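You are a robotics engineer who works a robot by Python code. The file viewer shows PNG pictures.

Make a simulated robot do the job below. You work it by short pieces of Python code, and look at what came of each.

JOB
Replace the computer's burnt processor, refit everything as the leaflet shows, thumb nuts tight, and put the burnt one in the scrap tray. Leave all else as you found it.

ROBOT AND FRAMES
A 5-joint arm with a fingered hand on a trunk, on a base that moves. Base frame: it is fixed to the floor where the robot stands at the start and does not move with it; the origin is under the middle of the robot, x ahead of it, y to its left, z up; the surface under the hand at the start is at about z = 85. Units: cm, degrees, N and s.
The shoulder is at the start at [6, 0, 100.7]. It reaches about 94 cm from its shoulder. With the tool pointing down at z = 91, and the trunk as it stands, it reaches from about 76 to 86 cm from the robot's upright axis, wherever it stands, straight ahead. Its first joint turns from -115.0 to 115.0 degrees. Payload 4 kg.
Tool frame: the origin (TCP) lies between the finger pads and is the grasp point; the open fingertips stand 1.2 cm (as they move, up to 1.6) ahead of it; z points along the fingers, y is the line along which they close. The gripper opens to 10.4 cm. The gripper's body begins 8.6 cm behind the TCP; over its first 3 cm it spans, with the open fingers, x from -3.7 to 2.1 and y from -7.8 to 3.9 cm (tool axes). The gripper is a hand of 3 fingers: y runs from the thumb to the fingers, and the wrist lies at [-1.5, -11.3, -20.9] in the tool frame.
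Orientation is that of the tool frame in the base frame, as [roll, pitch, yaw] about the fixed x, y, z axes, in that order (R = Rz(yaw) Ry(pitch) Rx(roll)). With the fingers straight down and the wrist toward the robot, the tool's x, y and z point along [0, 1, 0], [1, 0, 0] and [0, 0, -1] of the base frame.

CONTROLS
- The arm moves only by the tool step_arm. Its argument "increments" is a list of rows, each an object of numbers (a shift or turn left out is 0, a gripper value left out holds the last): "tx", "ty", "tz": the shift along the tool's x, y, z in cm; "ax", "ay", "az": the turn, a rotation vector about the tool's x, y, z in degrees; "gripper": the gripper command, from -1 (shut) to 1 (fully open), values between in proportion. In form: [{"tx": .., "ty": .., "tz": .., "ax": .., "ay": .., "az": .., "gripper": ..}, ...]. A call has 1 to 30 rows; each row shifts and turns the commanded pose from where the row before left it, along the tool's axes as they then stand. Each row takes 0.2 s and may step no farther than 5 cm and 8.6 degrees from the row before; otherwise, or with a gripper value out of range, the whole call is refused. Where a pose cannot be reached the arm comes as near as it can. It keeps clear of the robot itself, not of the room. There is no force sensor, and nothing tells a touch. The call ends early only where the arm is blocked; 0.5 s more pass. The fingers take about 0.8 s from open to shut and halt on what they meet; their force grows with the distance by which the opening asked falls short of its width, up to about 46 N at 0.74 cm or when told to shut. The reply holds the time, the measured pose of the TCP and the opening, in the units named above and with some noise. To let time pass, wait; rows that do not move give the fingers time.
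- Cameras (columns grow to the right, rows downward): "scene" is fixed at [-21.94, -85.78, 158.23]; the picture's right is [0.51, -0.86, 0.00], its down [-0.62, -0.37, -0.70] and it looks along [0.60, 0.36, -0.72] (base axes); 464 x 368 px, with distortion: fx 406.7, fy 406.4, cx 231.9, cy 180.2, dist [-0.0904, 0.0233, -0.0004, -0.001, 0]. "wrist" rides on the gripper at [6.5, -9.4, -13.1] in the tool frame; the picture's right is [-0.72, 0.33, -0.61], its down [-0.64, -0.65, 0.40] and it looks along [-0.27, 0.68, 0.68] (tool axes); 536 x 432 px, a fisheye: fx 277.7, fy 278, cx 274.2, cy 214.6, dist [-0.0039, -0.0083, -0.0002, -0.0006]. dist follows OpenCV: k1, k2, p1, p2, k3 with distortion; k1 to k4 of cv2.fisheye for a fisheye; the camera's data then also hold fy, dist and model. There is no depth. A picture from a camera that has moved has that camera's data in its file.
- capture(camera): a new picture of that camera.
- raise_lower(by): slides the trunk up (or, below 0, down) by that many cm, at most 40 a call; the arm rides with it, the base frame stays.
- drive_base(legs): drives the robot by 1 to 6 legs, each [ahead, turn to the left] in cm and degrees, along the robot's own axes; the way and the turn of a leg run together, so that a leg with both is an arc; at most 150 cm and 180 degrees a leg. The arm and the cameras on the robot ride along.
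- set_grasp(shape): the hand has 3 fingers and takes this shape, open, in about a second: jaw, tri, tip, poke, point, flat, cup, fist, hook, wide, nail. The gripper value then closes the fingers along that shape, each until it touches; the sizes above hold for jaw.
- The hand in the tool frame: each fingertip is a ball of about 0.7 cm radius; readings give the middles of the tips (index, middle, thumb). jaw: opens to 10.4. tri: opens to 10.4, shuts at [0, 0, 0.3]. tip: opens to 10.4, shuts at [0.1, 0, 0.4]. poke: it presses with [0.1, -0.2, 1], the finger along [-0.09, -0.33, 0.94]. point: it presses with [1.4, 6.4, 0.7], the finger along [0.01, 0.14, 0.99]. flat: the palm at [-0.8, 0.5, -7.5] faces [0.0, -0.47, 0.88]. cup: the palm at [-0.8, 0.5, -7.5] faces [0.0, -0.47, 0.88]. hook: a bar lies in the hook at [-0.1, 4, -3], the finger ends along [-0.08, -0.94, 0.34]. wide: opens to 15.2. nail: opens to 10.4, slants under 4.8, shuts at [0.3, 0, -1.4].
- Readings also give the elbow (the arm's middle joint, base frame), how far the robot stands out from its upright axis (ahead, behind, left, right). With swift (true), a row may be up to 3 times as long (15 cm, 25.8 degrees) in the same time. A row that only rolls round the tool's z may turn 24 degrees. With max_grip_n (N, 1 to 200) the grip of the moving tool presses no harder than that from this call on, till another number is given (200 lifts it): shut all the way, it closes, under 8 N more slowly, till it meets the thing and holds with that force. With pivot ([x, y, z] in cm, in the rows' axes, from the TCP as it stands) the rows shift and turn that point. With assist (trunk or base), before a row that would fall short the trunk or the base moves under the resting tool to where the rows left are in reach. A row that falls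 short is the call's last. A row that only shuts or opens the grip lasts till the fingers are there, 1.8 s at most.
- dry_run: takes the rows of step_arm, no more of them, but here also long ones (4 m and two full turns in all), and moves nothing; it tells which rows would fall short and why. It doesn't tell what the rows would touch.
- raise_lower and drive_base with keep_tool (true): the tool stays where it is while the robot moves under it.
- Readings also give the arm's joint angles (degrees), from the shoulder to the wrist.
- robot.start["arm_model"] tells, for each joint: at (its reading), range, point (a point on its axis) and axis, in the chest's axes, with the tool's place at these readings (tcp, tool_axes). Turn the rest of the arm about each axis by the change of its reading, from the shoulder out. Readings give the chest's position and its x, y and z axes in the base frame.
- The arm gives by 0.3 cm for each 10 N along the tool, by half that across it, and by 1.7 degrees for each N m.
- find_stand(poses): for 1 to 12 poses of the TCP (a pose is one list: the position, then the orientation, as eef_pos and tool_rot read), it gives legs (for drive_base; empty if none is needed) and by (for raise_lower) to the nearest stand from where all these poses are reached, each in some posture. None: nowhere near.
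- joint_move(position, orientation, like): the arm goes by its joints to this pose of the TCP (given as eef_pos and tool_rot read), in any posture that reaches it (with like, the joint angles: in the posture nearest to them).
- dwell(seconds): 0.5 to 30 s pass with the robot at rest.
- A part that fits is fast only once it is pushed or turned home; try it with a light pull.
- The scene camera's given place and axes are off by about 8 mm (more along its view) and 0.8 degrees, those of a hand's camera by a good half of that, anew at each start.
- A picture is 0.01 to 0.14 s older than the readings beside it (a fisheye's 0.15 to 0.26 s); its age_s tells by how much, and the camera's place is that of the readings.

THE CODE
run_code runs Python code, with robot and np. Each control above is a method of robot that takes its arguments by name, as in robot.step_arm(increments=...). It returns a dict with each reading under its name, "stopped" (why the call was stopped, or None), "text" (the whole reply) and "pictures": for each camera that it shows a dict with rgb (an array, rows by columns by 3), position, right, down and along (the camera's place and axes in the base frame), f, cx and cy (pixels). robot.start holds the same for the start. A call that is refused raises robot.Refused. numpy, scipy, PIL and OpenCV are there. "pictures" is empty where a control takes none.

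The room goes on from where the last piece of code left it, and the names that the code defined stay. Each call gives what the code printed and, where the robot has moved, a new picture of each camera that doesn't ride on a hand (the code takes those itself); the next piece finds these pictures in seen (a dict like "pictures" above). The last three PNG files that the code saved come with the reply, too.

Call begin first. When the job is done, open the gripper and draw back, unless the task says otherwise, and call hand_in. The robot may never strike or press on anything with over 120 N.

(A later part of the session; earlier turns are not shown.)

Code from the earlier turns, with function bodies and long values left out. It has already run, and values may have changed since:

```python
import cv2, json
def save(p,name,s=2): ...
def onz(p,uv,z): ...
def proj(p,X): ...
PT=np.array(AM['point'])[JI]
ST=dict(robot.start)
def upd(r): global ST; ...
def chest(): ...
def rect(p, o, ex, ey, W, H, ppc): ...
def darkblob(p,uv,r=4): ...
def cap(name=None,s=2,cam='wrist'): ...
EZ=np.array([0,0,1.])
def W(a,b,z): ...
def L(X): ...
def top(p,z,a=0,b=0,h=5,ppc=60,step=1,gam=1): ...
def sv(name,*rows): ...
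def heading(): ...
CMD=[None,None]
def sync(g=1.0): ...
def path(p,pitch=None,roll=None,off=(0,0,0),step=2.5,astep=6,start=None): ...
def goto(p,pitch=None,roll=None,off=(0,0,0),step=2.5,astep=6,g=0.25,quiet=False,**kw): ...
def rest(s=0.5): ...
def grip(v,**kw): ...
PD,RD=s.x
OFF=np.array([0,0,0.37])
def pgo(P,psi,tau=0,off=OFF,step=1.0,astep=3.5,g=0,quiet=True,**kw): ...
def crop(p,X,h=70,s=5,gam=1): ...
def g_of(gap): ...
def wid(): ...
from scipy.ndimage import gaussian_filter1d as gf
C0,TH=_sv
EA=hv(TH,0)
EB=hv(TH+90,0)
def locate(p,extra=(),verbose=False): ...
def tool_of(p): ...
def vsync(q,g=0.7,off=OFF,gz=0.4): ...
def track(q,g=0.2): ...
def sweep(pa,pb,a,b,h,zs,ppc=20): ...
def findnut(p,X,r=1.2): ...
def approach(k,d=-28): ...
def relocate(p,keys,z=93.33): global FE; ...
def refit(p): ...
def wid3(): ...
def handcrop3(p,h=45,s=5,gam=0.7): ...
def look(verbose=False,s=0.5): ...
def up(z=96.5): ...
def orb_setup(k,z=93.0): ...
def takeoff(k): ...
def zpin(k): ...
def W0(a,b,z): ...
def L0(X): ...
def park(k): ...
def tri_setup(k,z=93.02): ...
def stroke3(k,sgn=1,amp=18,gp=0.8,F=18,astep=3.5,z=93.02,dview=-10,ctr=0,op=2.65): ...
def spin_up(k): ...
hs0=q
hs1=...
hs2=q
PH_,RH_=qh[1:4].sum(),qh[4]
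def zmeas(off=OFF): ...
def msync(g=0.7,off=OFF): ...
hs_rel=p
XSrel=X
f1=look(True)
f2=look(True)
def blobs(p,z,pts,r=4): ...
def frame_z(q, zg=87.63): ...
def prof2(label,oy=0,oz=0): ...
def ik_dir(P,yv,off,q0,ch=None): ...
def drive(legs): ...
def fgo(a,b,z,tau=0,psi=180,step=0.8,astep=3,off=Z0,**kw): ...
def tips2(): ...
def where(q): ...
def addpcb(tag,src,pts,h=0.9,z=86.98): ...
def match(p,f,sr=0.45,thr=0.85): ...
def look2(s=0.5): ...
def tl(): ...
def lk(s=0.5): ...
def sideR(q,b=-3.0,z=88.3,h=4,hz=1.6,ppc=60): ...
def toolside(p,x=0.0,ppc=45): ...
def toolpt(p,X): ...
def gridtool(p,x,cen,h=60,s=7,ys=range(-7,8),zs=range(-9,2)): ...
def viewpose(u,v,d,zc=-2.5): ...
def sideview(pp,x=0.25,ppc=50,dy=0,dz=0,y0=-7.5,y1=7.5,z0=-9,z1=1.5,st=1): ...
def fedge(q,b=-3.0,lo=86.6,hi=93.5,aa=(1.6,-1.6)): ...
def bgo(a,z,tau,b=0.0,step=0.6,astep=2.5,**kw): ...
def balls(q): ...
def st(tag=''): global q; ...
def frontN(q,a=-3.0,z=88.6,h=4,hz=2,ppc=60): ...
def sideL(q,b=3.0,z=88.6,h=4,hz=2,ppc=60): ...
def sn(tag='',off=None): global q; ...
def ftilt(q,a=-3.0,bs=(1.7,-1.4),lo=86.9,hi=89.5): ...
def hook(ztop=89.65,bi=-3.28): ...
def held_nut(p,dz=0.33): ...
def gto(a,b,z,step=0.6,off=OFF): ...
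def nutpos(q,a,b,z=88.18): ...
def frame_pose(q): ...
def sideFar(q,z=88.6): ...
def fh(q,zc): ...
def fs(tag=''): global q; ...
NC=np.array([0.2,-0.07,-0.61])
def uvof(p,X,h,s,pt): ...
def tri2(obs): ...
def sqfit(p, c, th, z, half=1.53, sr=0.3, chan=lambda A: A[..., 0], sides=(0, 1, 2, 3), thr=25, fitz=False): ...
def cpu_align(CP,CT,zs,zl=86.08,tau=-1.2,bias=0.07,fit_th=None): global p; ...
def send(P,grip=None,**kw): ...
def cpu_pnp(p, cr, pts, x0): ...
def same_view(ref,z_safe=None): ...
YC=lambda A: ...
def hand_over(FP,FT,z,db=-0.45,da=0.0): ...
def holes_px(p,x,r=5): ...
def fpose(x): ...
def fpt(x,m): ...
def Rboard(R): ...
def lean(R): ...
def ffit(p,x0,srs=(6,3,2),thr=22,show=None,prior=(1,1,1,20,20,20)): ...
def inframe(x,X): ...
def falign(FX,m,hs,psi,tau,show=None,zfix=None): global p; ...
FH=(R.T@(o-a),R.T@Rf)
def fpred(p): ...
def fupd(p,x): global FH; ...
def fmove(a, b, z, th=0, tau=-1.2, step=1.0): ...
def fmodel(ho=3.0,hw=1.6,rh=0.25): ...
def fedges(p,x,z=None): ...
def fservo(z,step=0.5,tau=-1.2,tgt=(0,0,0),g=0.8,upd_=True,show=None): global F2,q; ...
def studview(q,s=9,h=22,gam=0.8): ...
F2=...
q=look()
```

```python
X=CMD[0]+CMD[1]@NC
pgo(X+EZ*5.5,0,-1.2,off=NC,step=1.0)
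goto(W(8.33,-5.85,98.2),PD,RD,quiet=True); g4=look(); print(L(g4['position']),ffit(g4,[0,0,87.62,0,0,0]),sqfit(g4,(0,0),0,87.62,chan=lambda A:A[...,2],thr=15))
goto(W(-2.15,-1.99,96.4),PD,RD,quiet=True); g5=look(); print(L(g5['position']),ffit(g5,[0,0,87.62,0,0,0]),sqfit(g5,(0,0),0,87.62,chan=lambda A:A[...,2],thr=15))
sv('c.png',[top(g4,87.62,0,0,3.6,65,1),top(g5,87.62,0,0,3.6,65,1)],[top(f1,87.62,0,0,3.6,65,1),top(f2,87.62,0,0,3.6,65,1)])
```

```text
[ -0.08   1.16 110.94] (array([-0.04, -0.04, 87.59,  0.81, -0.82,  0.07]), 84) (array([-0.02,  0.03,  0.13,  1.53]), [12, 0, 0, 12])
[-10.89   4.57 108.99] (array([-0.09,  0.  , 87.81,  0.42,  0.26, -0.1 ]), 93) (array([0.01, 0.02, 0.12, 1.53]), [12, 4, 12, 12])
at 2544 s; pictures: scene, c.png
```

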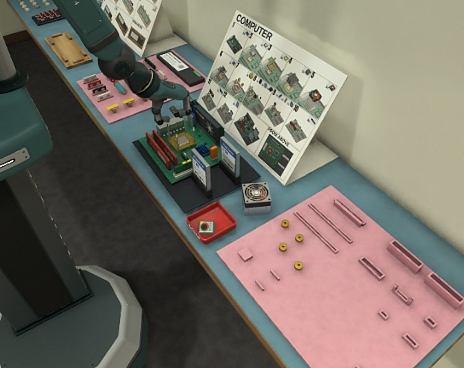

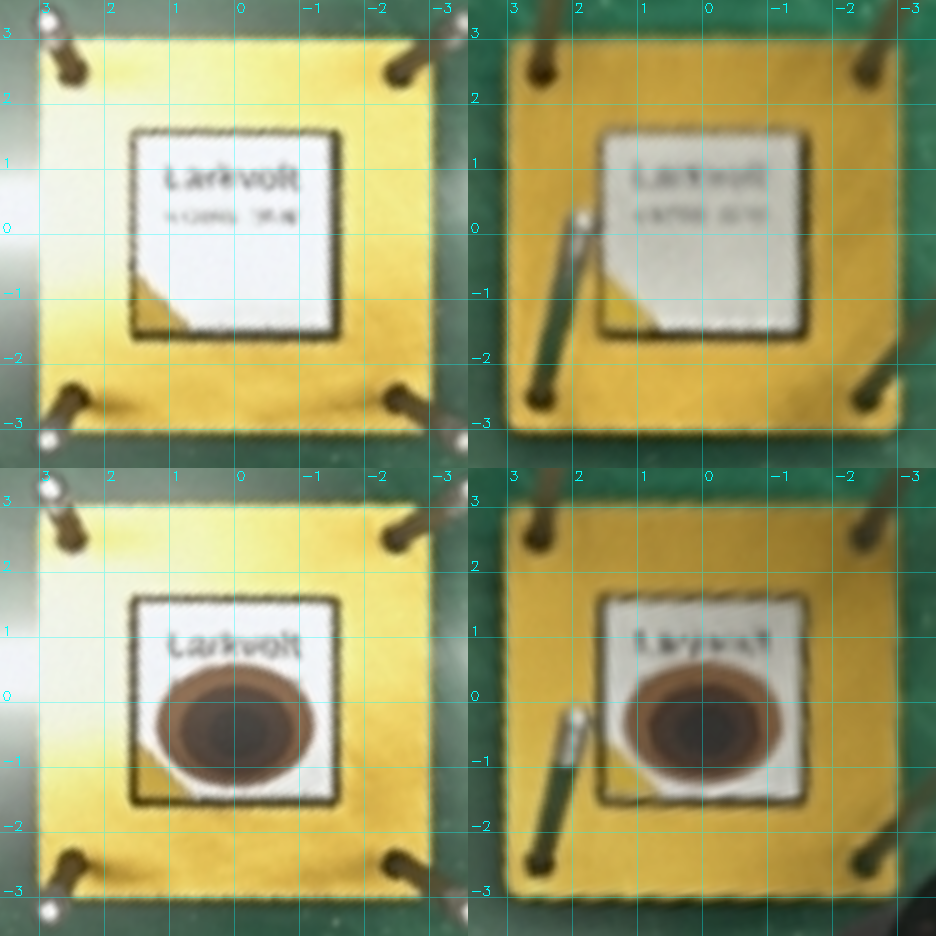

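```python
print(XSrel,L(XSrel) if np.shape(XSrel)==(3,) else None,PH_,RH_)
for nm in ['hs0','hs1','hs2','hs_rel']:
    v=globals()[nm]; a,R=tool_of(v); print(nm,L(a),Rboard(R).round(3).tolist(),v['q'])
sv('a.png',[cv2.resize(hs0['rgb'],None,fx=1.3,fy=1.3),cv2.resize(hs1['rgb'],None,fx=1.3,fy=1.3)],[cv2.resize(hs2['rgb'],None,fx=1.3,fy=1.3),cv2.resize(hs_rel['rgb'],None,fx=1.3,fy=1.3)])
c,C=chest(); print('shoulder',L(c+C@PT[1]),'heading',round(heading()-TH,2))
```

```text
[ 35.95 -58.78  87.42] [  4.9  -27.54  87.42] 142.99553706103998 -1.5808935913277304
hs0 [ 0.    0.14 90.22] [[0.004, 1.0, -0.018], [1.0, -0.004, -0.001], [-0.001, -0.018, -1.0]] [-88.3  44.  120.  -20.9  -1.6]
hs1 [ 0.05  0.27 96.13] [[0.003, 1.0, -0.017], [1.0, -0.003, -0.002], [-0.002, -0.017, -1.0]] [-88.5  34.6 122.3 -13.9  -1.5]
hs2 [ 0.12  0.26 97.53] [[0.003, 1.0, -0.016], [1.0, -0.003, -0.001], [-0.001, -0.016, -1.0]] [-88.5  32.6 122.5 -12.   -1.5]
hs_rel [  4.95 -27.56  87.77] [[0.438, 0.899, -0.019], [0.899, -0.438, 0.0], [-0.008, -0.017, -1.0]] [-62.2  56.8  94.2  -8.   -1.9]
shoulder [-51.3   -0.71 122.54] heading -88.8
at 2544 s; pictures: a.png
```

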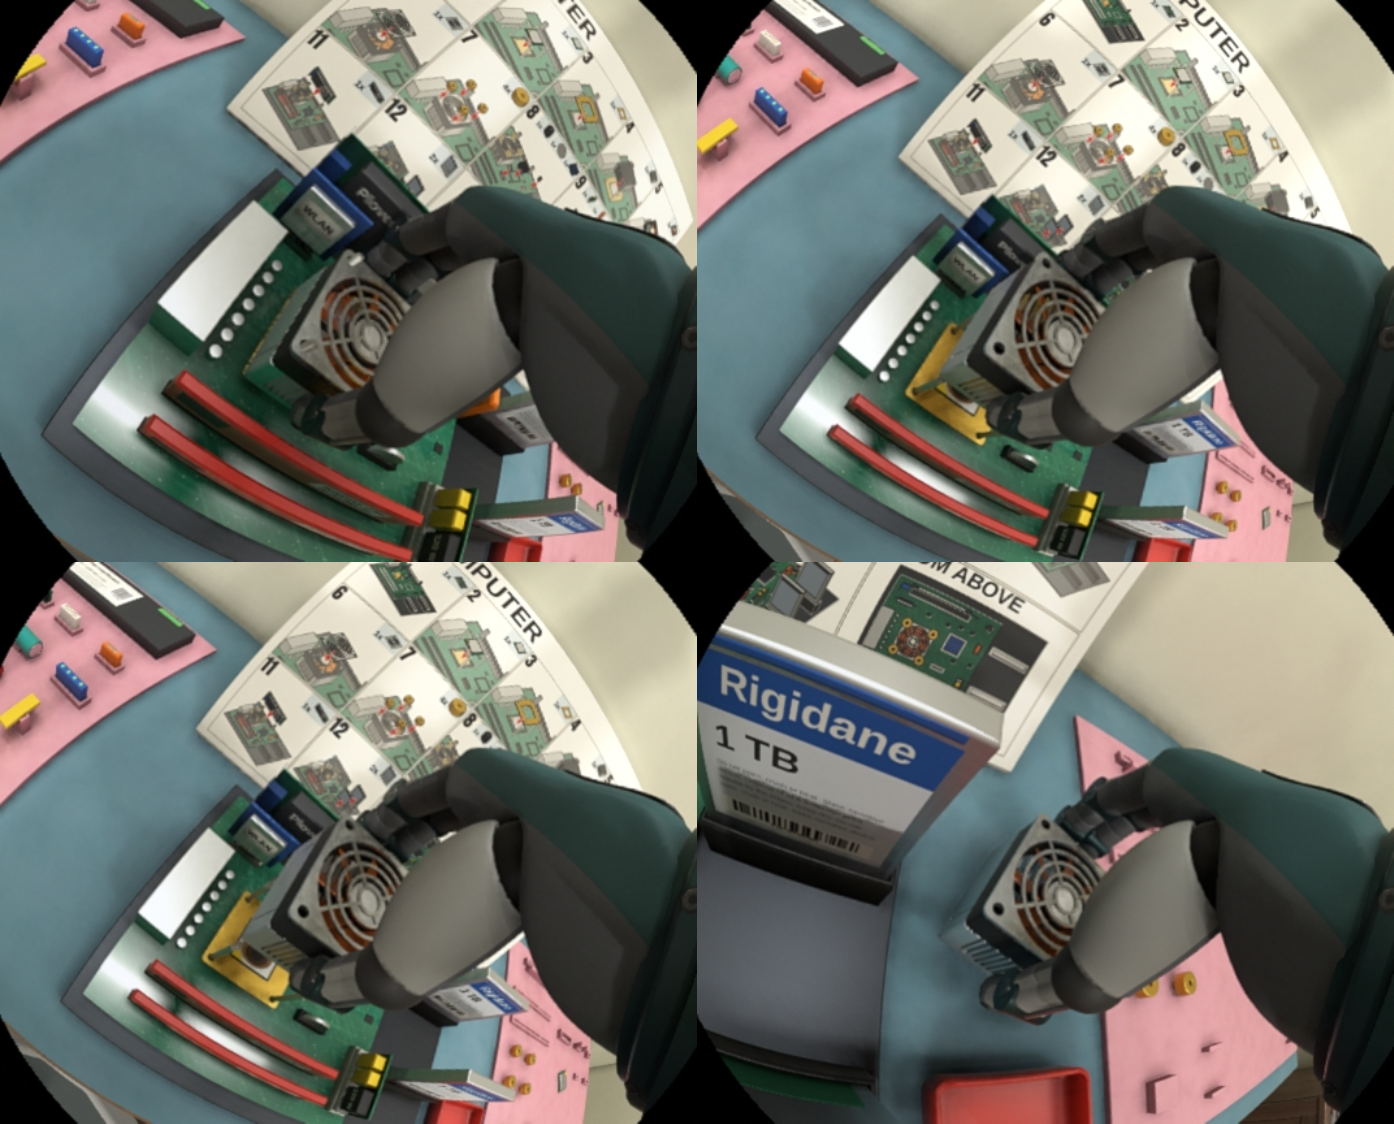

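```python
goto(W(0,-2,102),PD,RD,off=OFF,quiet=True)
upd(robot.set_grasp(shape='tri')); sync(); grip(g_of(6.9),max_grip_n=15)
XS=XSrel.copy()
goto([XS[0],XS[1],102],PH_,RH_,off=OFF); rest(); pS1=cap()
goto([XS[0],XS[1],95],PH_,RH_,off=OFF,step=1.5); rest(); pS2=cap('w0.png',1.6)
a,R=tool_of(pS2); print(Rboard(R))
S=L(XS); sv('c.png',[top(pS1,89.75,S[0],S[1],5,55,1),top(pS2,89.75,S[0],S[1],5,55,1)])
save(crop(pS2,XS+EZ*0.5,70,6.5,0.8)[0],'b.png',1)
```

```text
at [  5.   -27.61 101.97] err [ 0.1  -0.07 -0.03] rerr [-0.02 -0.14 -0.22] q [-62.   38.6  98.2   6.1  -1.8] gap 6.98
at [  5.13 -27.41  94.94] err [ 0.23  0.13 -0.06] rerr [-0.01 -0.14 -0.2 ] q [-62.1  47.   97.2  -1.3  -1.8] gap 6.98
[[ 0.43  0.9  -0.02]
 [ 0.9  -0.43  0.  ]
 [-0.01 -0.02 -1.  ]]
at 2553 s; pictures: scene, w0.png, c.png, b.png
```

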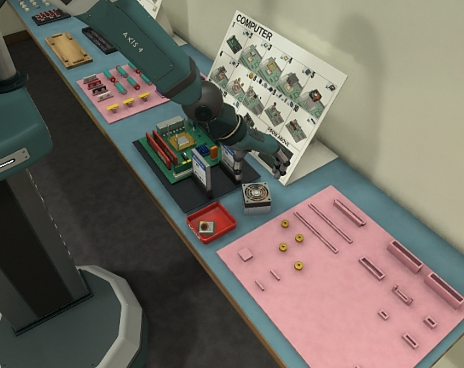

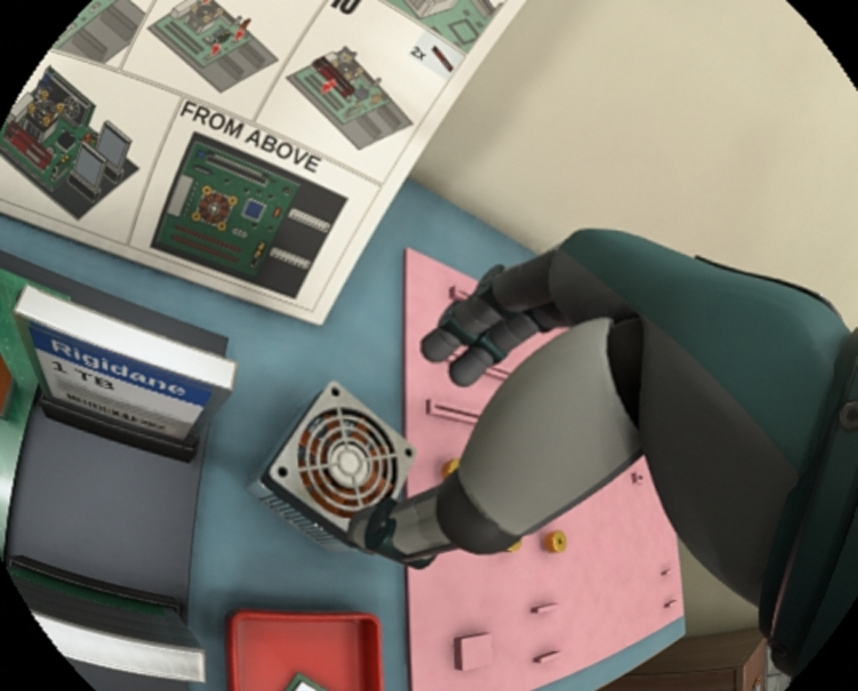

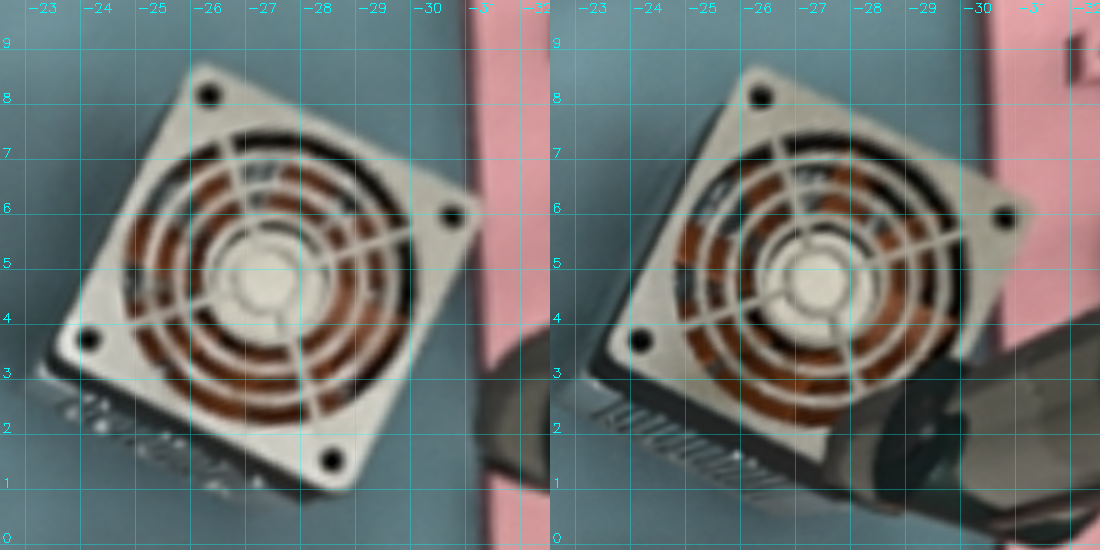

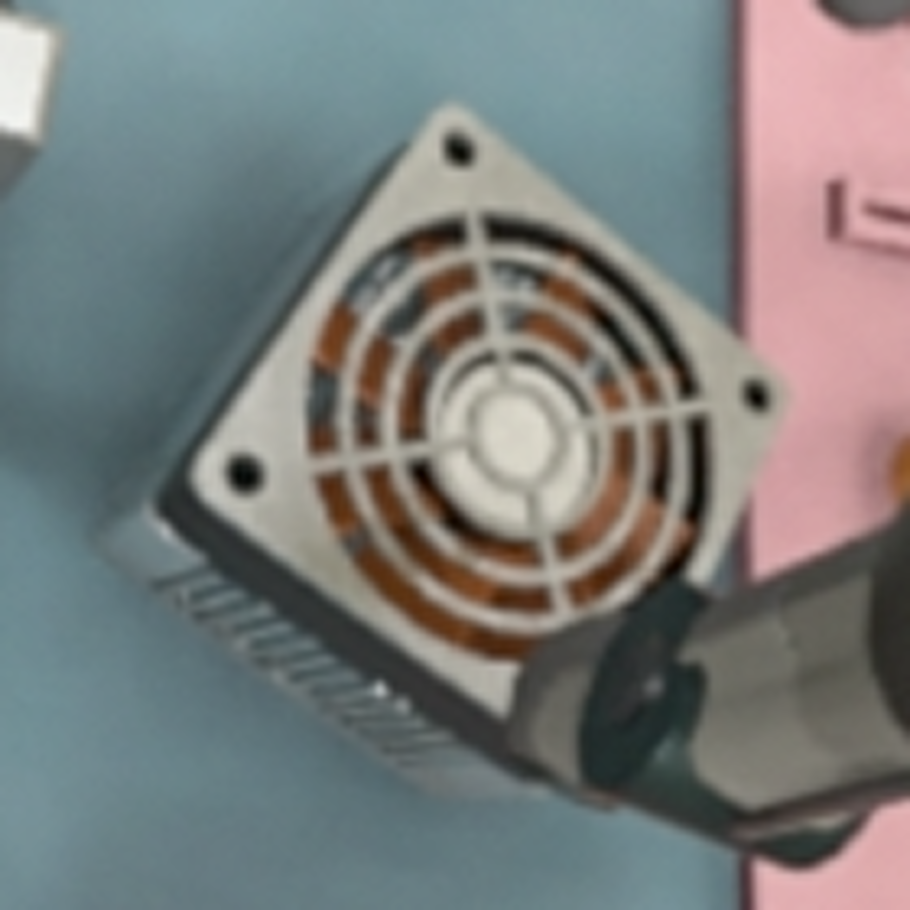

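```python
HM=np.array([[2.5,2.5,0],[-2.5,2.5,0],[2.5,-2.5,0],[-2.5,-2.5,0]])
def gfit(p,c,th,z,ids=(0,1,2),r=5):
    x=np.array([c[0],c[1],z,0,0,th]); P=[]
    for i in ids:
        uv=darkblob(p,proj(p,fpt(x,HM[i]))[0],r); P.append(L(onz(p,uv,z))[:2])
    P=np.array(P); M=HM[list(ids),:2]; Pc=P-P.mean(0); Mc=M-M.mean(0)
    th=np.arctan2((Mc[:,0]*Pc[:,1]-Mc[:,1]*Pc[:,0]).sum(),(Mc*Pc).sum()); Rr=np.array([[np.cos(th),-np.sin(th)],[np.sin(th),np.cos(th)]])
    sc=np.sqrt((Pc**2).sum()/(Mc**2).sum()); return np.round(P.mean(0)-Rr@M.mean(0),3),round(float(np.degrees(th)),2),round(float(sc),4)
print(gfit(pS1,(4.82,-27.47),-26.4,89.75,(0,1,2,3)),gfit(pS2,(4.82,-27.47),-26.4,89.75))
SP,STh,_=gfit(pS2,(4.82,-27.47),-26.4,89.75)
for z,st_ in [(92.5,1.0),(90.6,0.6),(89.0,0.5),(87.55,0.4)]:
    tg=hand_over(SP,STh,z,0.1,0.0); pgo(tg,STh,0,off=OFF,step=st_); rest(); p=cap(); a,R=tool_of(p); c_,t_,s_=gfit(p,SP,STh,89.75,(0,1)); e=L(a+R@OFF)-L(hand_over(c_,STh,z,0.1,0))
    print(z,c_,t_,s_,'e',e,lean(R),wid3())
    if z>88: CMD[0]=CMD[0]+0.8*(EA*e[0]+EB*e[1])+EZ*0.4*e[2]
sv('c.png',[crop(p,a,100,3,0.8)[0],crop(hs_rel,tool_of(hs_rel)[0],100,3,0.8)[0]])
```

```text
(array([  4.84, -27.47]), -26.33, 0.9888) (array([  4.8, -27.5]), -26.35, 0.9876)
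92.5 [  4.71 -27.39] -26.19 0.9903 e [ 0.16 -0.25  0.1 ] -0.5 6.94
90.6 [  4.64 -27.55] -26.28 0.9925 e [-0.12  0.19  0.2 ] -0.5 6.94
89.0 [  4.74 -27.43] -26.24 0.9834 e [ 0.1  -0.02  0.03] -0.4 6.94
87.55 [  4.74 -27.46] -26.27 0.9871 e [-0.07 -0.05  0.04] -0.5 6.94
at 2559 s; pictures: scene, c.png
```

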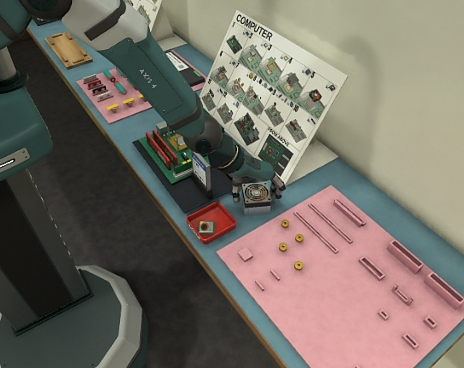

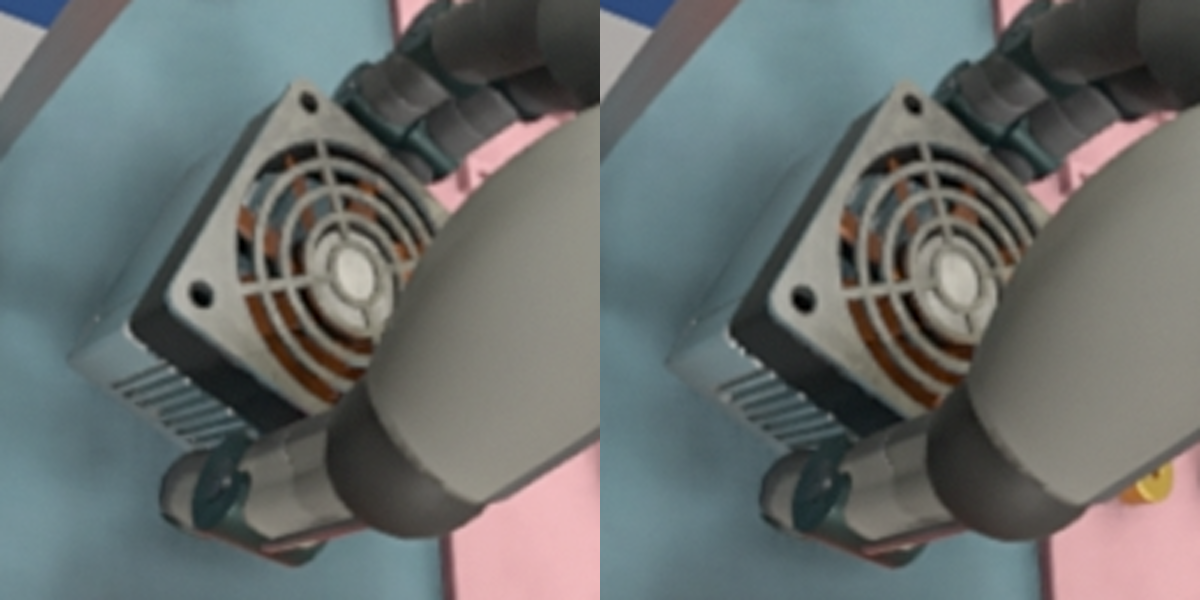

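```python
pgo(hand_over(SP,STh,87.42,0.1,0.03),STh,0,off=OFF,step=0.2)
grip(g_of(6.3),max_grip_n=15); grip(g_of(5.4),max_grip_n=15); rest(); p=cap(); a,R=tool_of(p); print(wid3(),np.array(ST['fingertips']),gfit(p,SP,STh,89.75,(0,1)),L(a+R@OFF)); hsA=p
X=CMD[0]+CMD[1]@OFF
pgo(X+EZ*1.2,STh,0,off=OFF,step=0.25); rest(); p=cap(); a,R=tool_of(p); print(wid3(),L(a+R@OFF)); hsB=p
sv('c.png',[crop(v,tool_of(v)[0],100,2.4,0.8)[0] for v in (hsA,hsB,hs2)])
```

```text
5.62 [[ 0.87  3.45  0.45]
 [-0.76  3.55  0.46]
 [-0.03 -3.52  0.28]] (array([  4.53, -27.31]), -26.02, 0.9807) [  4.76 -27.44  87.31]
5.6 [  4.81 -27.48  88.6 ]
at 2564 s; pictures: scene, c.png
```

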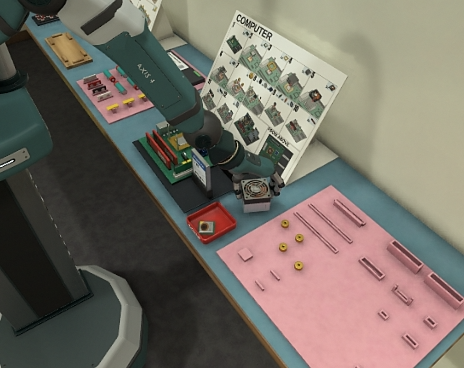

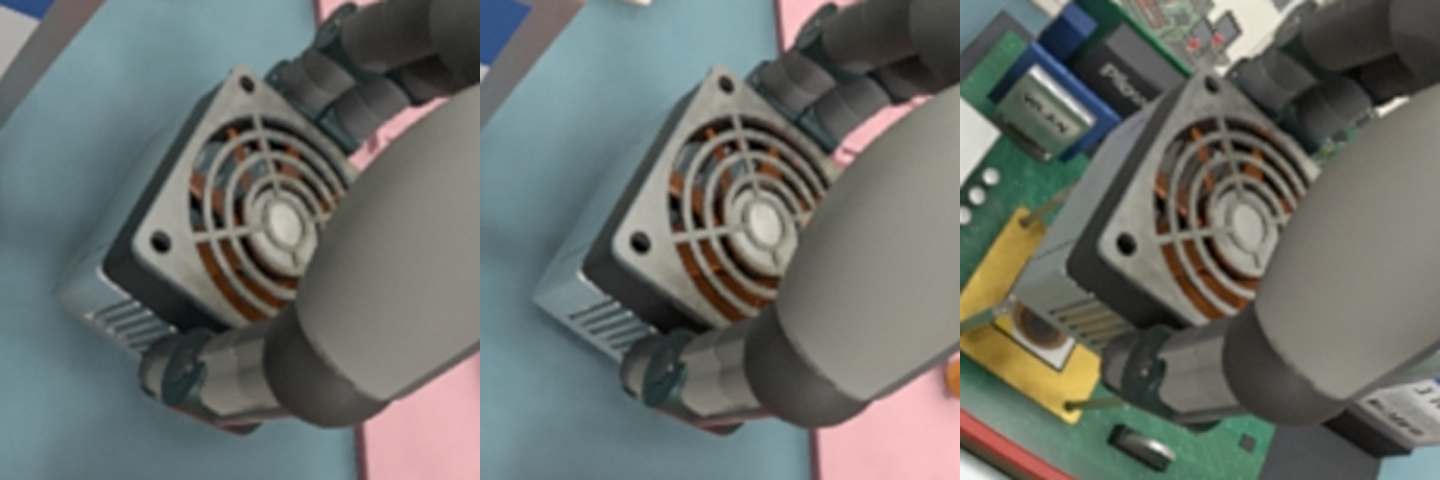

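```python
X=CMD[0]+CMD[1]@OFF
pgo(np.array([X[0],X[1],101.5]),STh,0,off=OFF,step=1.0)
P=path(W(0.05,0.1,101.5),off=OFF,step=1.2); send(P); rest(); p=cap(); a,R=tool_of(p); print(L(a+R@OFF),Rboard(R),wid3())
pgo(W(0.05,0.1,97.2),0,0,off=OFF,step=0.8)
try:
    q=look(True); track(q,0.8); q=look(True)
except Exception as e:
    print(e); q=lastp
a,R=tool_of(q); print(L(a+R@OFF),Rboard(R),lean(R),wid3())
sv('c.png',[crop(v,tool_of(v)[0],100,3.4,0.8)[0] for v in (q,hs2)])
```

```text
[ -0.19   0.1  101.43] [[ 0.    1.   -0.01]
 [ 1.   -0.   -0.  ]
 [-0.   -0.01 -1.  ]] 5.62
corr [-0.07  0.05 -0.06 -0.15] n 19
corr [-0.03 -0.   -0.05 -0.06] n 19
[-0.21  0.09 97.17] [[-0.    1.   -0.01]
 [ 1.    0.    0.  ]
 [ 0.   -0.01 -1.  ]] -0.7 5.71
at 2576 s; pictures: scene, c.png
```

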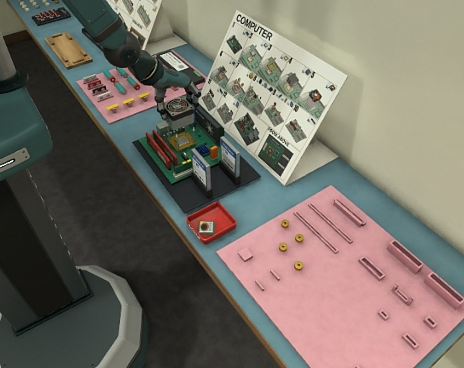

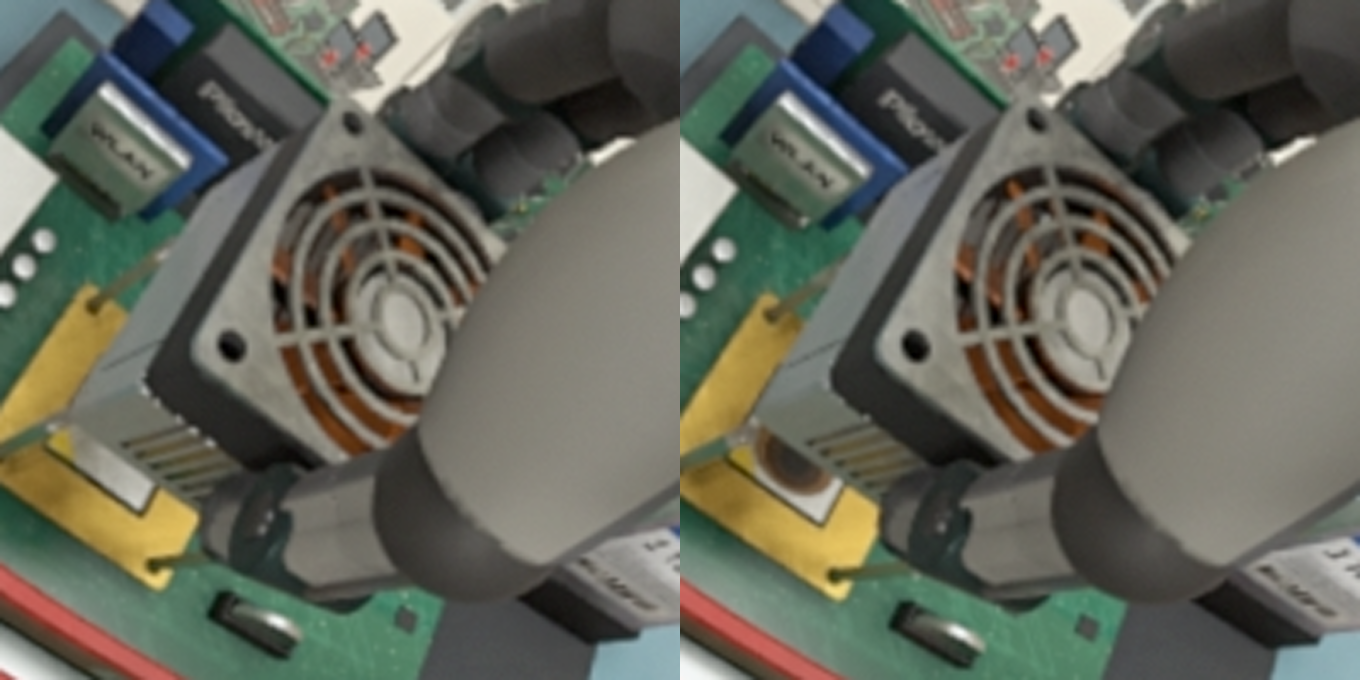

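```python
H0,H1,H2=[locate(v) for v in (hs0,hs1,hs2)]
for v in (H0,H1,H2): a,R=tool_of(v); print(L(a+R@OFF),v['n'],v['corr'][:3])
z0=L(tool_of(H0)[0]+tool_of(H0)[1]@OFF)[2]
for v in (H1,H2):
    a,R=tool_of(v); zg=92.12+(a+R@OFF)[2]-z0; print(zg,gfit(v,(0,0.1),0,zg,(0,1)))
a,R=tool_of(q); zg=92.12+(a+R@OFF)[2]-z0; print(zg,gfit(q,(0,0.1),0,zg,(0,1)))
def pshift(A,B,uv,h=9,sr=5):
    u,v=np.round(uv).astype(int); s=4
    ga=cv2.resize(cv2.cvtColor(A['rgb'],cv2.COLOR_RGB2GRAY)[v-h:v+h+1,u-h:u+h+1],None,fx=s,fy=s,interpolation=cv2.INTER_CUBIC)
    gb=cv2.resize(cv2.cvtColor(B['rgb'],cv2.COLOR_RGB2GRAY)[v-h-sr:v+h+sr+1,u-h-sr:u+h+sr+1],None,fx=s,fy=s,interpolation=cv2.INTER_CUBIC)
    m=cv2.matchTemplate(gb,ga,cv2.TM_CCOEFF_NORMED); j,i=np.unravel_index(m.argmax(),m.shape); return np.array([i/s-sr,j/s-sr]),round(float(m.max()),2)
a,R=tool_of(H2); zg=92.12+(a+R@OFF)[2]-z0
SF={'NLh':(-2.5,2.5,0),'FLh':(2.5,2.5,0),'hub':(0,0,0),'spN':(-1.3,1.3,0),'spF':(1.3,1.3,0),'ringN':(-2.1,0,0),'fanNL':(-3,3,-1.6),'fins':(-3,1.4,-3.0),'finsB':(-3,1.7,-3.9)}
for k,m in SF.items():
    uv=proj(H2,W(m[0],m[1]+0.1,zg+m[2]))[0]; print(k,uv,pshift(H2,q,uv,7),pshift(H2,H1,uv,7),pshift(H2,H0,uv,7))
```

```text
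[-0.04  0.14 89.82] 18 [ 0.   -0.06 -0.02]
[ 0.02  0.27 95.73] 20 [ 0.   -0.06 -0.04]
[ 0.08  0.27 97.12] 19 [ 0.   -0.05 -0.03]
98.02296436861496 (array([-0.11,  0.19]), -0.49, 0.9911)
99.41842415643609 (array([-0.02,  0.16]), 0.25, 0.9948)
99.46621193028636 (array([-0.4 ,  0.01]), 0.31, 0.9862)
NLh [233.51 269.15] (array([-1.,  0.]), 0.99) (array([-0.75, -1.  ]), 0.99) (array([ 0.75, -5.  ]), 0.51)
FLh [269.35 202.64] (array([-0.25,  1.5 ]), 0.93) (array([-0.5,  0.5]), 0.64) (array([0.75, 4.25]), 0.45)
hub [286.44 260.78] (array([-1.5,  1. ]), 0.98) (array([-0.25,  0.  ]), 0.99) (array([ 2.25, -1.75]), 0.96)
spN [261.02 264.95] (array([-1.25,  0.5 ]), 0.99) (array([-0.5 , -0.25]), 0.98) (array([ 1.75, -2.25]), 0.96)
spF [277.33 229.81] (array([-1.25,  1.  ]), 0.96) (array([-0.25,  0.  ]), 0.97) (array([ 1.75, -1.75]), 0.97)
ringN [274.05 291.71] (array([-1.25,  0.5 ]), 0.98) (array([-1.25, -0.75]), 0.99) (array([ 1.75, -2.25]), 0.95)
fanNL [205.79 278.42] (array([-1.25,  0.25]), 0.97) (array([-0.25, -0.5 ]), 0.99) (array([ 2.25, -0.75]), 0.91)
fins [217.43 300.44] (array([-1.  ,  0.75]), 0.82) (array([ 0., -1.]), 0.74) (array([ 2. , -1.5]), 0.39)
finsB [206.36 299.8 ] (array([ 3.25, -5.  ]), 0.38) (array([ 0.5, -1. ]), 0.79) (array([-2.5 , -4.25]), 0.67)
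at 2576 s; pictures: none, as the robot has not moved
```

```python
SREF=q; a,R=tool_of(q); zg=92.12+(a+R@OFF)[2]-z0-0.1
SUV={k:proj(q,W(m[0]-0.33,m[1]-0.04,zg+m[2]))[0] for k,m in SF.items()}
def sservo(z,tg=(0.11,0.13),step=0.3,g=0.8,psi=0,gz=0.3):
    global q
    pgo(W(tg[0],tg[1],z),psi,0,off=OFF,step=step); q=look(); track(q,0.2); a,R=tool_of(q); X=L(a+R@OFF)
    sh=[pshift(SREF,q,SUV[k],7,7) for k in('hub','fanNL','fins')]
    print(z,X,'yaw',round(float(np.degrees(np.arctan2(R[:,1]@EB,R[:,1]@EA))),2),'sh',[(s.tolist(),m) for s,m in sh],wid3(),q['n']); vsync(q,g,OFF,gz); return X
def sview(q,s=6,h=36):
    out=[]
    for aa,bb in[(-2.5,2.5),(2.5,2.5)]:
        cr=crop(q,W(aa,bb,92.7),h,s,0.7); u=proj(q,W(aa,bb,92.68))[0]; im=cr[0]; cv2.drawMarker(im,(int((u[0]-cr[1][0]+.5)*s),int((u[1]-cr[1][1]+.5)*s)),(255,0,0),cv2.MARKER_CROSS,8,1); out.append(im)
    return np.hstack(out)
vsync(q,0.8,OFF)
sservo(96.0,step=0.5); X=sservo(95.35,step=0.2,g=0.6)
for i in range(3):
    if np.hypot(X[0]-0.11,X[1]-0.13)<0.06: break
    X=sservo(95.3-0.03*i,step=0.1,g=0.5)
sv('c.png',sview(q),sview(H1))
```

```text
96.0 [ 0.06  0.25 96.17] yaw 0.16 sh [([0.0, 0.5], 0.99), ([-0.25, 0.75], 0.97), ([-0.75, 0.75], 0.88)] 5.6 19
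95.35 [ 0.02 -0.02 95.33] yaw 0.1 sh [([-0.5, -0.25], 0.99), ([-0.5, 1.0], 0.98), ([-0.25, 0.75], 0.84)] 5.69 19
95.3 [ 0.13  0.09 95.34] yaw 0.12 sh [([0.0, 0.75], 0.99), ([-0.75, 0.5], 0.98), ([-1.25, 0.0], 0.85)] 5.71 20
at 2581 s; pictures: scene, c.png
```

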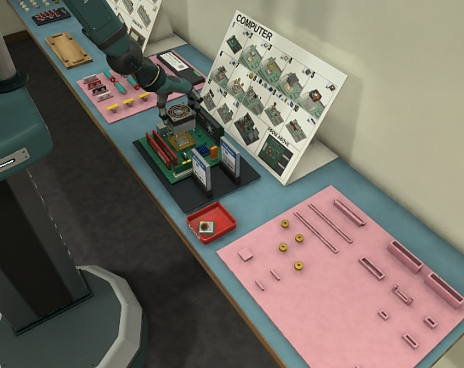

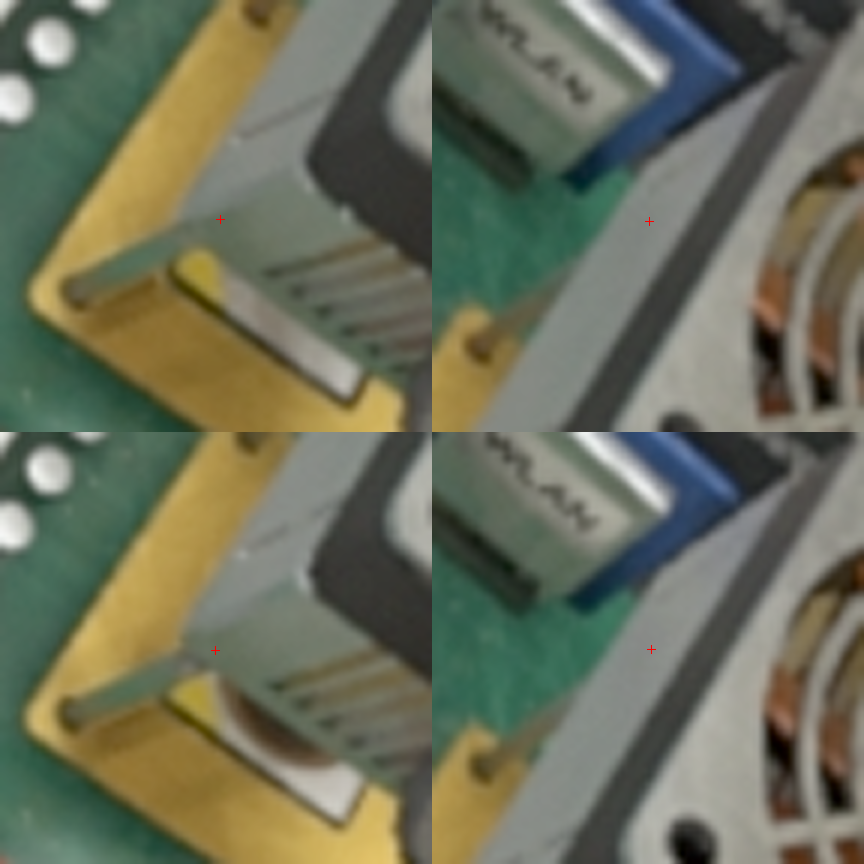

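```python
ims=[top(q,L(tool_of(q)[0]+tool_of(q)[1]@OFF)[2]-2.23,0,1,4,60,1,0.7)]
for z in [95.0,94.75,94.5]:
    X=sservo(z,step=0.1,g=0.3,gz=0.0)
    if X[2]-z>0.3: break
ims.append(top(q,X[2]-2.23,0,1,4,60,1,0.7)); sv('c.png',ims)
```

```text
95.0 [ 0.11  0.16 95.03] yaw 0.04 sh [([-0.5, 1.0], 0.99), ([-0.5, 1.0], 0.98), ([-0.5, 0.75], 0.84)] 5.68 20
94.75 [ 0.09  0.16 94.82] yaw -0.02 sh [([-0.75, 1.0], 0.98), ([-0.75, 1.75], 0.96), ([-1.25, 0.75], 0.8)] 5.72 18
94.5 [ 0.02  0.14 94.54] yaw 0.05 sh [([-0.75, 0.0], 0.98), ([-0.75, 0.0], 0.97), ([-1.0, -0.5], 0.77)] 5.53 18
at 2586 s; pictures: scene, c.png
```

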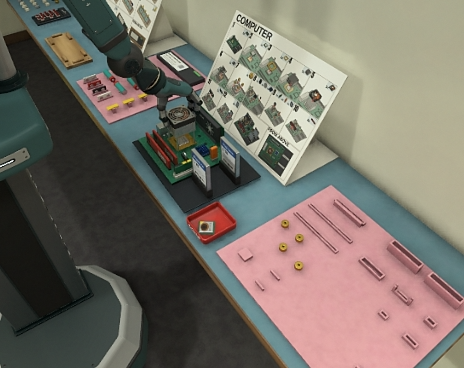

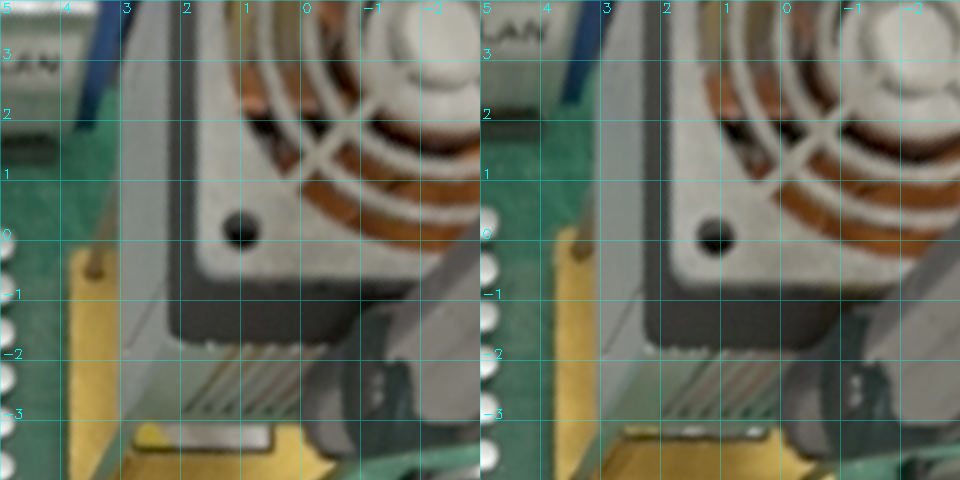

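```python
ims=[]
for z,st_ in [(93.7,0.2),(92.9,0.2),(92.25,0.2),(91.85,0.1),(91.5,0.1)]:
    X=sservo(z,step=st_,g=0.4,gz=0.1,tg=(0.1,0.14))
    if z<92.3: ims.append(crop(q,tool_of(q)[0],100,2.4,0.8)[0])
    if X[2]-z>0.3: break
sv('c.png',ims)
```

```text
93.7 [ 0.07  0.12 93.93] yaw 0.0 sh [([2.25, -2.5], 0.98), ([0.0, -1.5], 0.94), ([1.0, -1.25], 0.73)] 5.68 18
92.9 [ 0.11  0.13 93.13] yaw -0.05 sh [([7.0, -7.0], 0.1), ([6.0, -3.75], 0.94), ([6.75, -2.5], 0.67)] 5.59 18
92.25 [ 0.1   0.13 92.42] yaw -0.02 sh [([-5.0, 6.75], 0.4), ([-5.75, -7.0], 0.46), ([5.5, -7.0], 0.48)] 5.68 18
91.85 [ 0.08  0.17 92.1 ] yaw 0.01 sh [([-2.0, 2.0], 0.35), ([-6.75, -4.5], 0.46), ([7.0, -7.0], 0.29)] 5.7 18
91.5 [ 0.09  0.18 91.77] yaw 0.02 sh [([-7.0, 7.0], 0.48), ([-5.25, -5.75], 0.45), ([1.5, -6.5], 0.23)] 5.62 18
at 2595 s; pictures: scene, c.png
```

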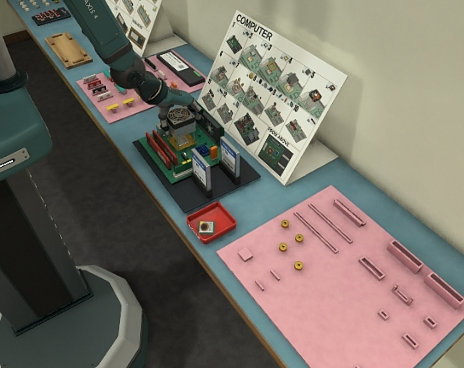

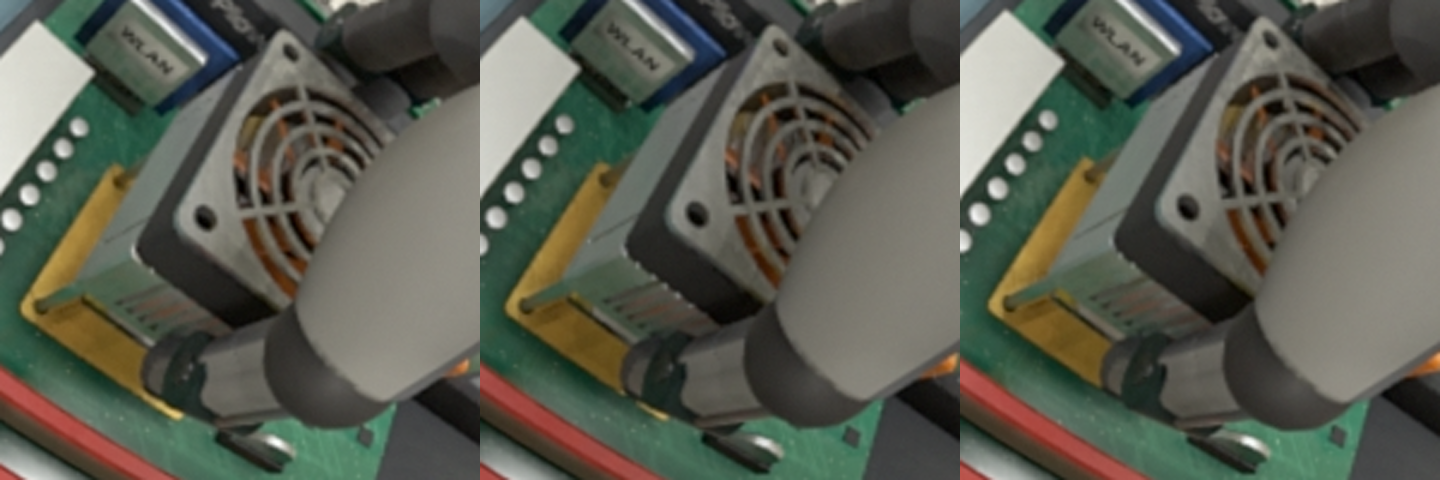

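```python
cr=crop(q,W(-0.5,1,93.5),90,5.4,0.7); save(cr[0],'c.png',1); print(cr[1],balls(q),np.array(ST['fingertips']))
s=cap(cam='scene'); save(crop(s,W(0,0,93),40,10,0.8)[0],'b.png',1)
```

```text
(np.int64(174), np.int64(170), 5.4) (array([ 3.55,  1.06, 91.73]), array([-3.49,  0.19, 91.85])) [[ 0.88  3.46  0.4 ]
 [-0.91  3.41  0.34]
 [ 0.01 -3.58  0.29]]
at 2595 s; pictures: c.png, b.png
```

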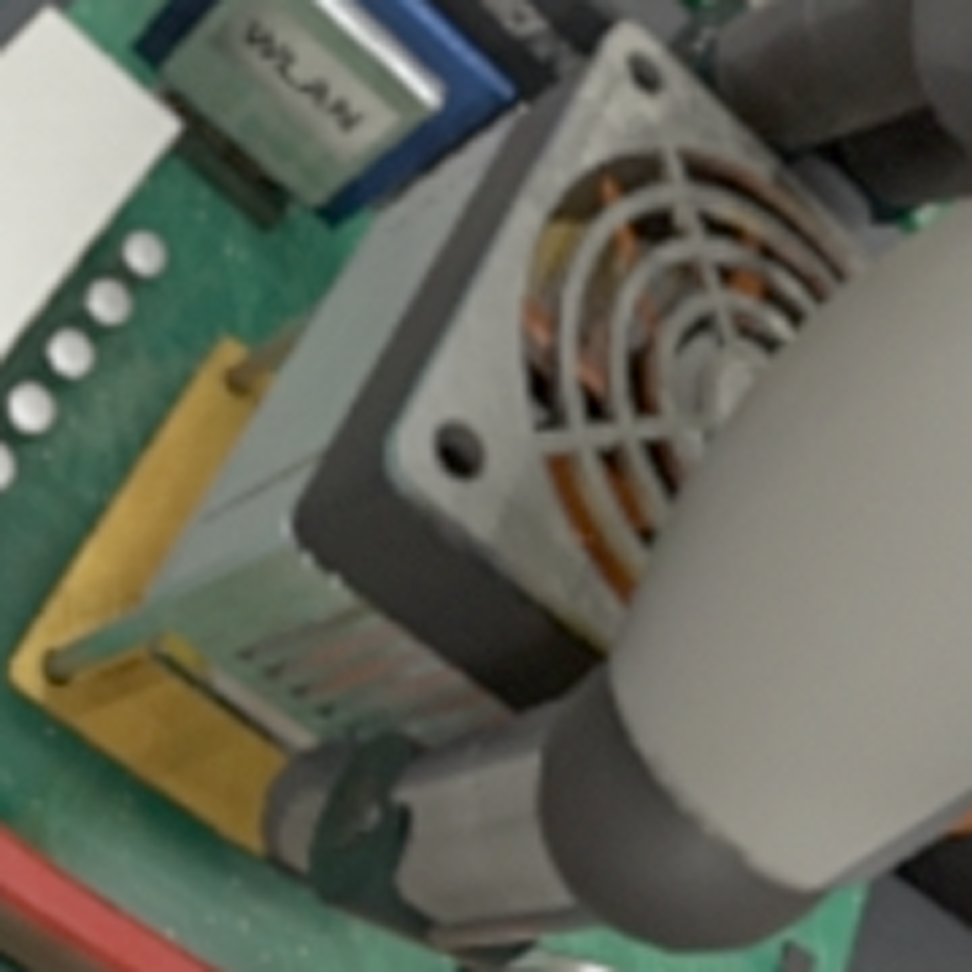

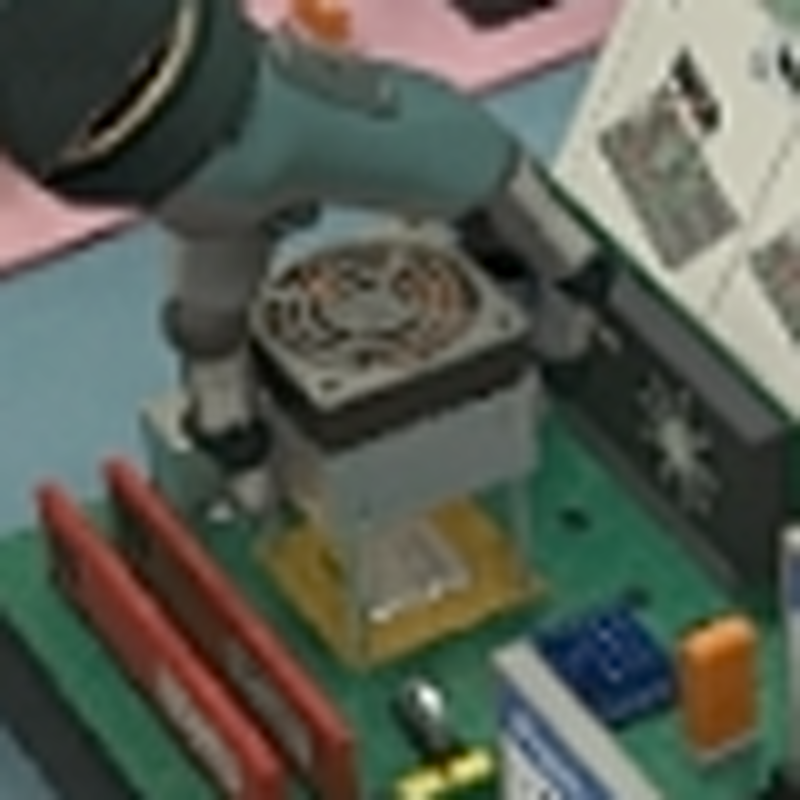

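```python
pts=[((-2.5,2.5,0),(460,450)),((2.5,2.5,0),(645,73)),((-2.93,2.93,-1.6),(293,520)),((-2.95,2.95,-4.5),(150,597)),((2.95,2.95,-4.5),(362,222)),((-2.9,2.9,0),(395,465)),((2.9,2.9,0),(628,20)),((0,0,0),(752,372))]
print(cpu_pnp(q,cr,pts,[0,0,96,0,0,0]))
print(gfit(q,(0,0),0,96.0,(0,1),8))
sv('c.png',[rect(q,W(4,3,97),-EA,-EZ,8,10,55),rect(q,W(-3,4,97),-EB,-EZ,8,10,55)])
```

```text
(array([ 0.14,  0.18, 96.29, -1.6 ,  0.75,  1.3 ]), array([ 0.1, -0.5, -2.3, -1.1,  0.1, -0.3,  0.1,  1. ,  2.5, -2.3,  1.2, -1.7, -2.5, -0.3,  0.8,  5.3]))
(array([ 0.47, -0.1 ]), -2.37, 1.1486)
at 2595 s; pictures: c.png
```

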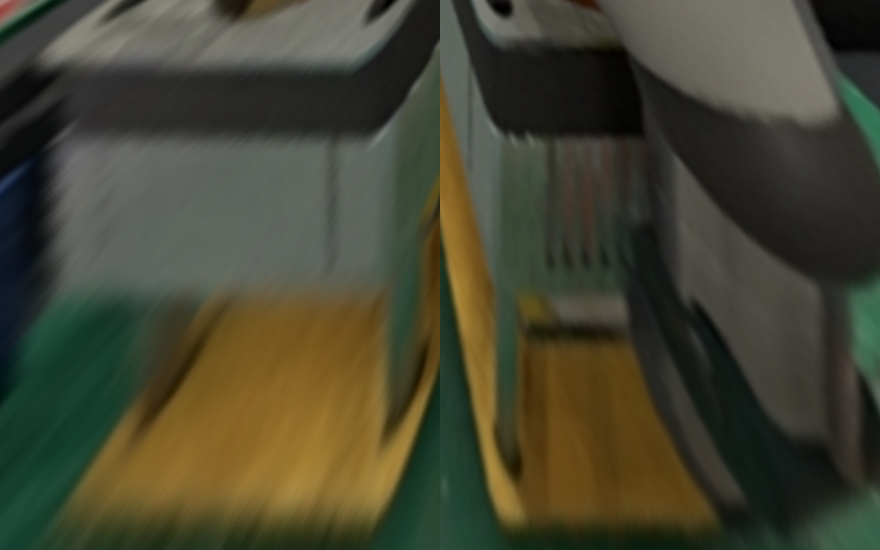

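```python
def sinkz(q):
    # height of the fan's lower edge on the left and near faces
    A=rect(q,W(1.5,3,97),-EA,-EZ,2.5,8,50).astype(float).mean((1,2)); g=np.gradient(gf(A,3)); c=L(q['position'])
    B=rect(q,W(-3,2.7,97),-EB,-EZ,0.5,8,50).astype(float).mean((1,2)); g2=np.gradient(gf(B,3))
    out=[]
    for A_,g_ in((A,g),(B,g2)):
        i0=gf(A_,12)[:340].argmin(); i=i0+g_[i0:i0+70].argmax(); out.append(round(97-(i+.5)/50,2))
    return out
print(sinkz(q),sinkz(H0))
grip(g_of(5.4),max_grip_n=1); rest(1.0); q=look(); print(sinkz(q),wid3(),balls(q))
sync(0.5)
for z in [92.1,92.5]:
    pgo(W(0.09,0.16,z),0,0,off=OFF,step=0.15); q=look(); a,R=tool_of(q); print(L(a+R@OFF),sinkz(q),wid3()); vsync(q,0.4,OFF,0.2)
sv('c.png',[rect(q,W(4,3,97),-EA,-EZ,8,10,55),rect(q,W(-3,4,97),-EB,-EZ,8,10,55)])
```

```text
[np.float64(94.49), np.float64(94.53)] [np.float64(90.91), np.float64(90.35)]
[np.float64(94.55), np.float64(94.57)] 5.74 (array([ 3.56,  1.  , 91.49]), array([-3.57,  0.14, 91.59]))
[ 0.15  0.17 91.89] [np.float64(95.19), np.float64(94.01)] 5.81
[ 0.1   0.21 92.39] [np.float64(92.45), np.float64(92.09)] 5.81
at 2600 s; pictures: scene, c.png
```

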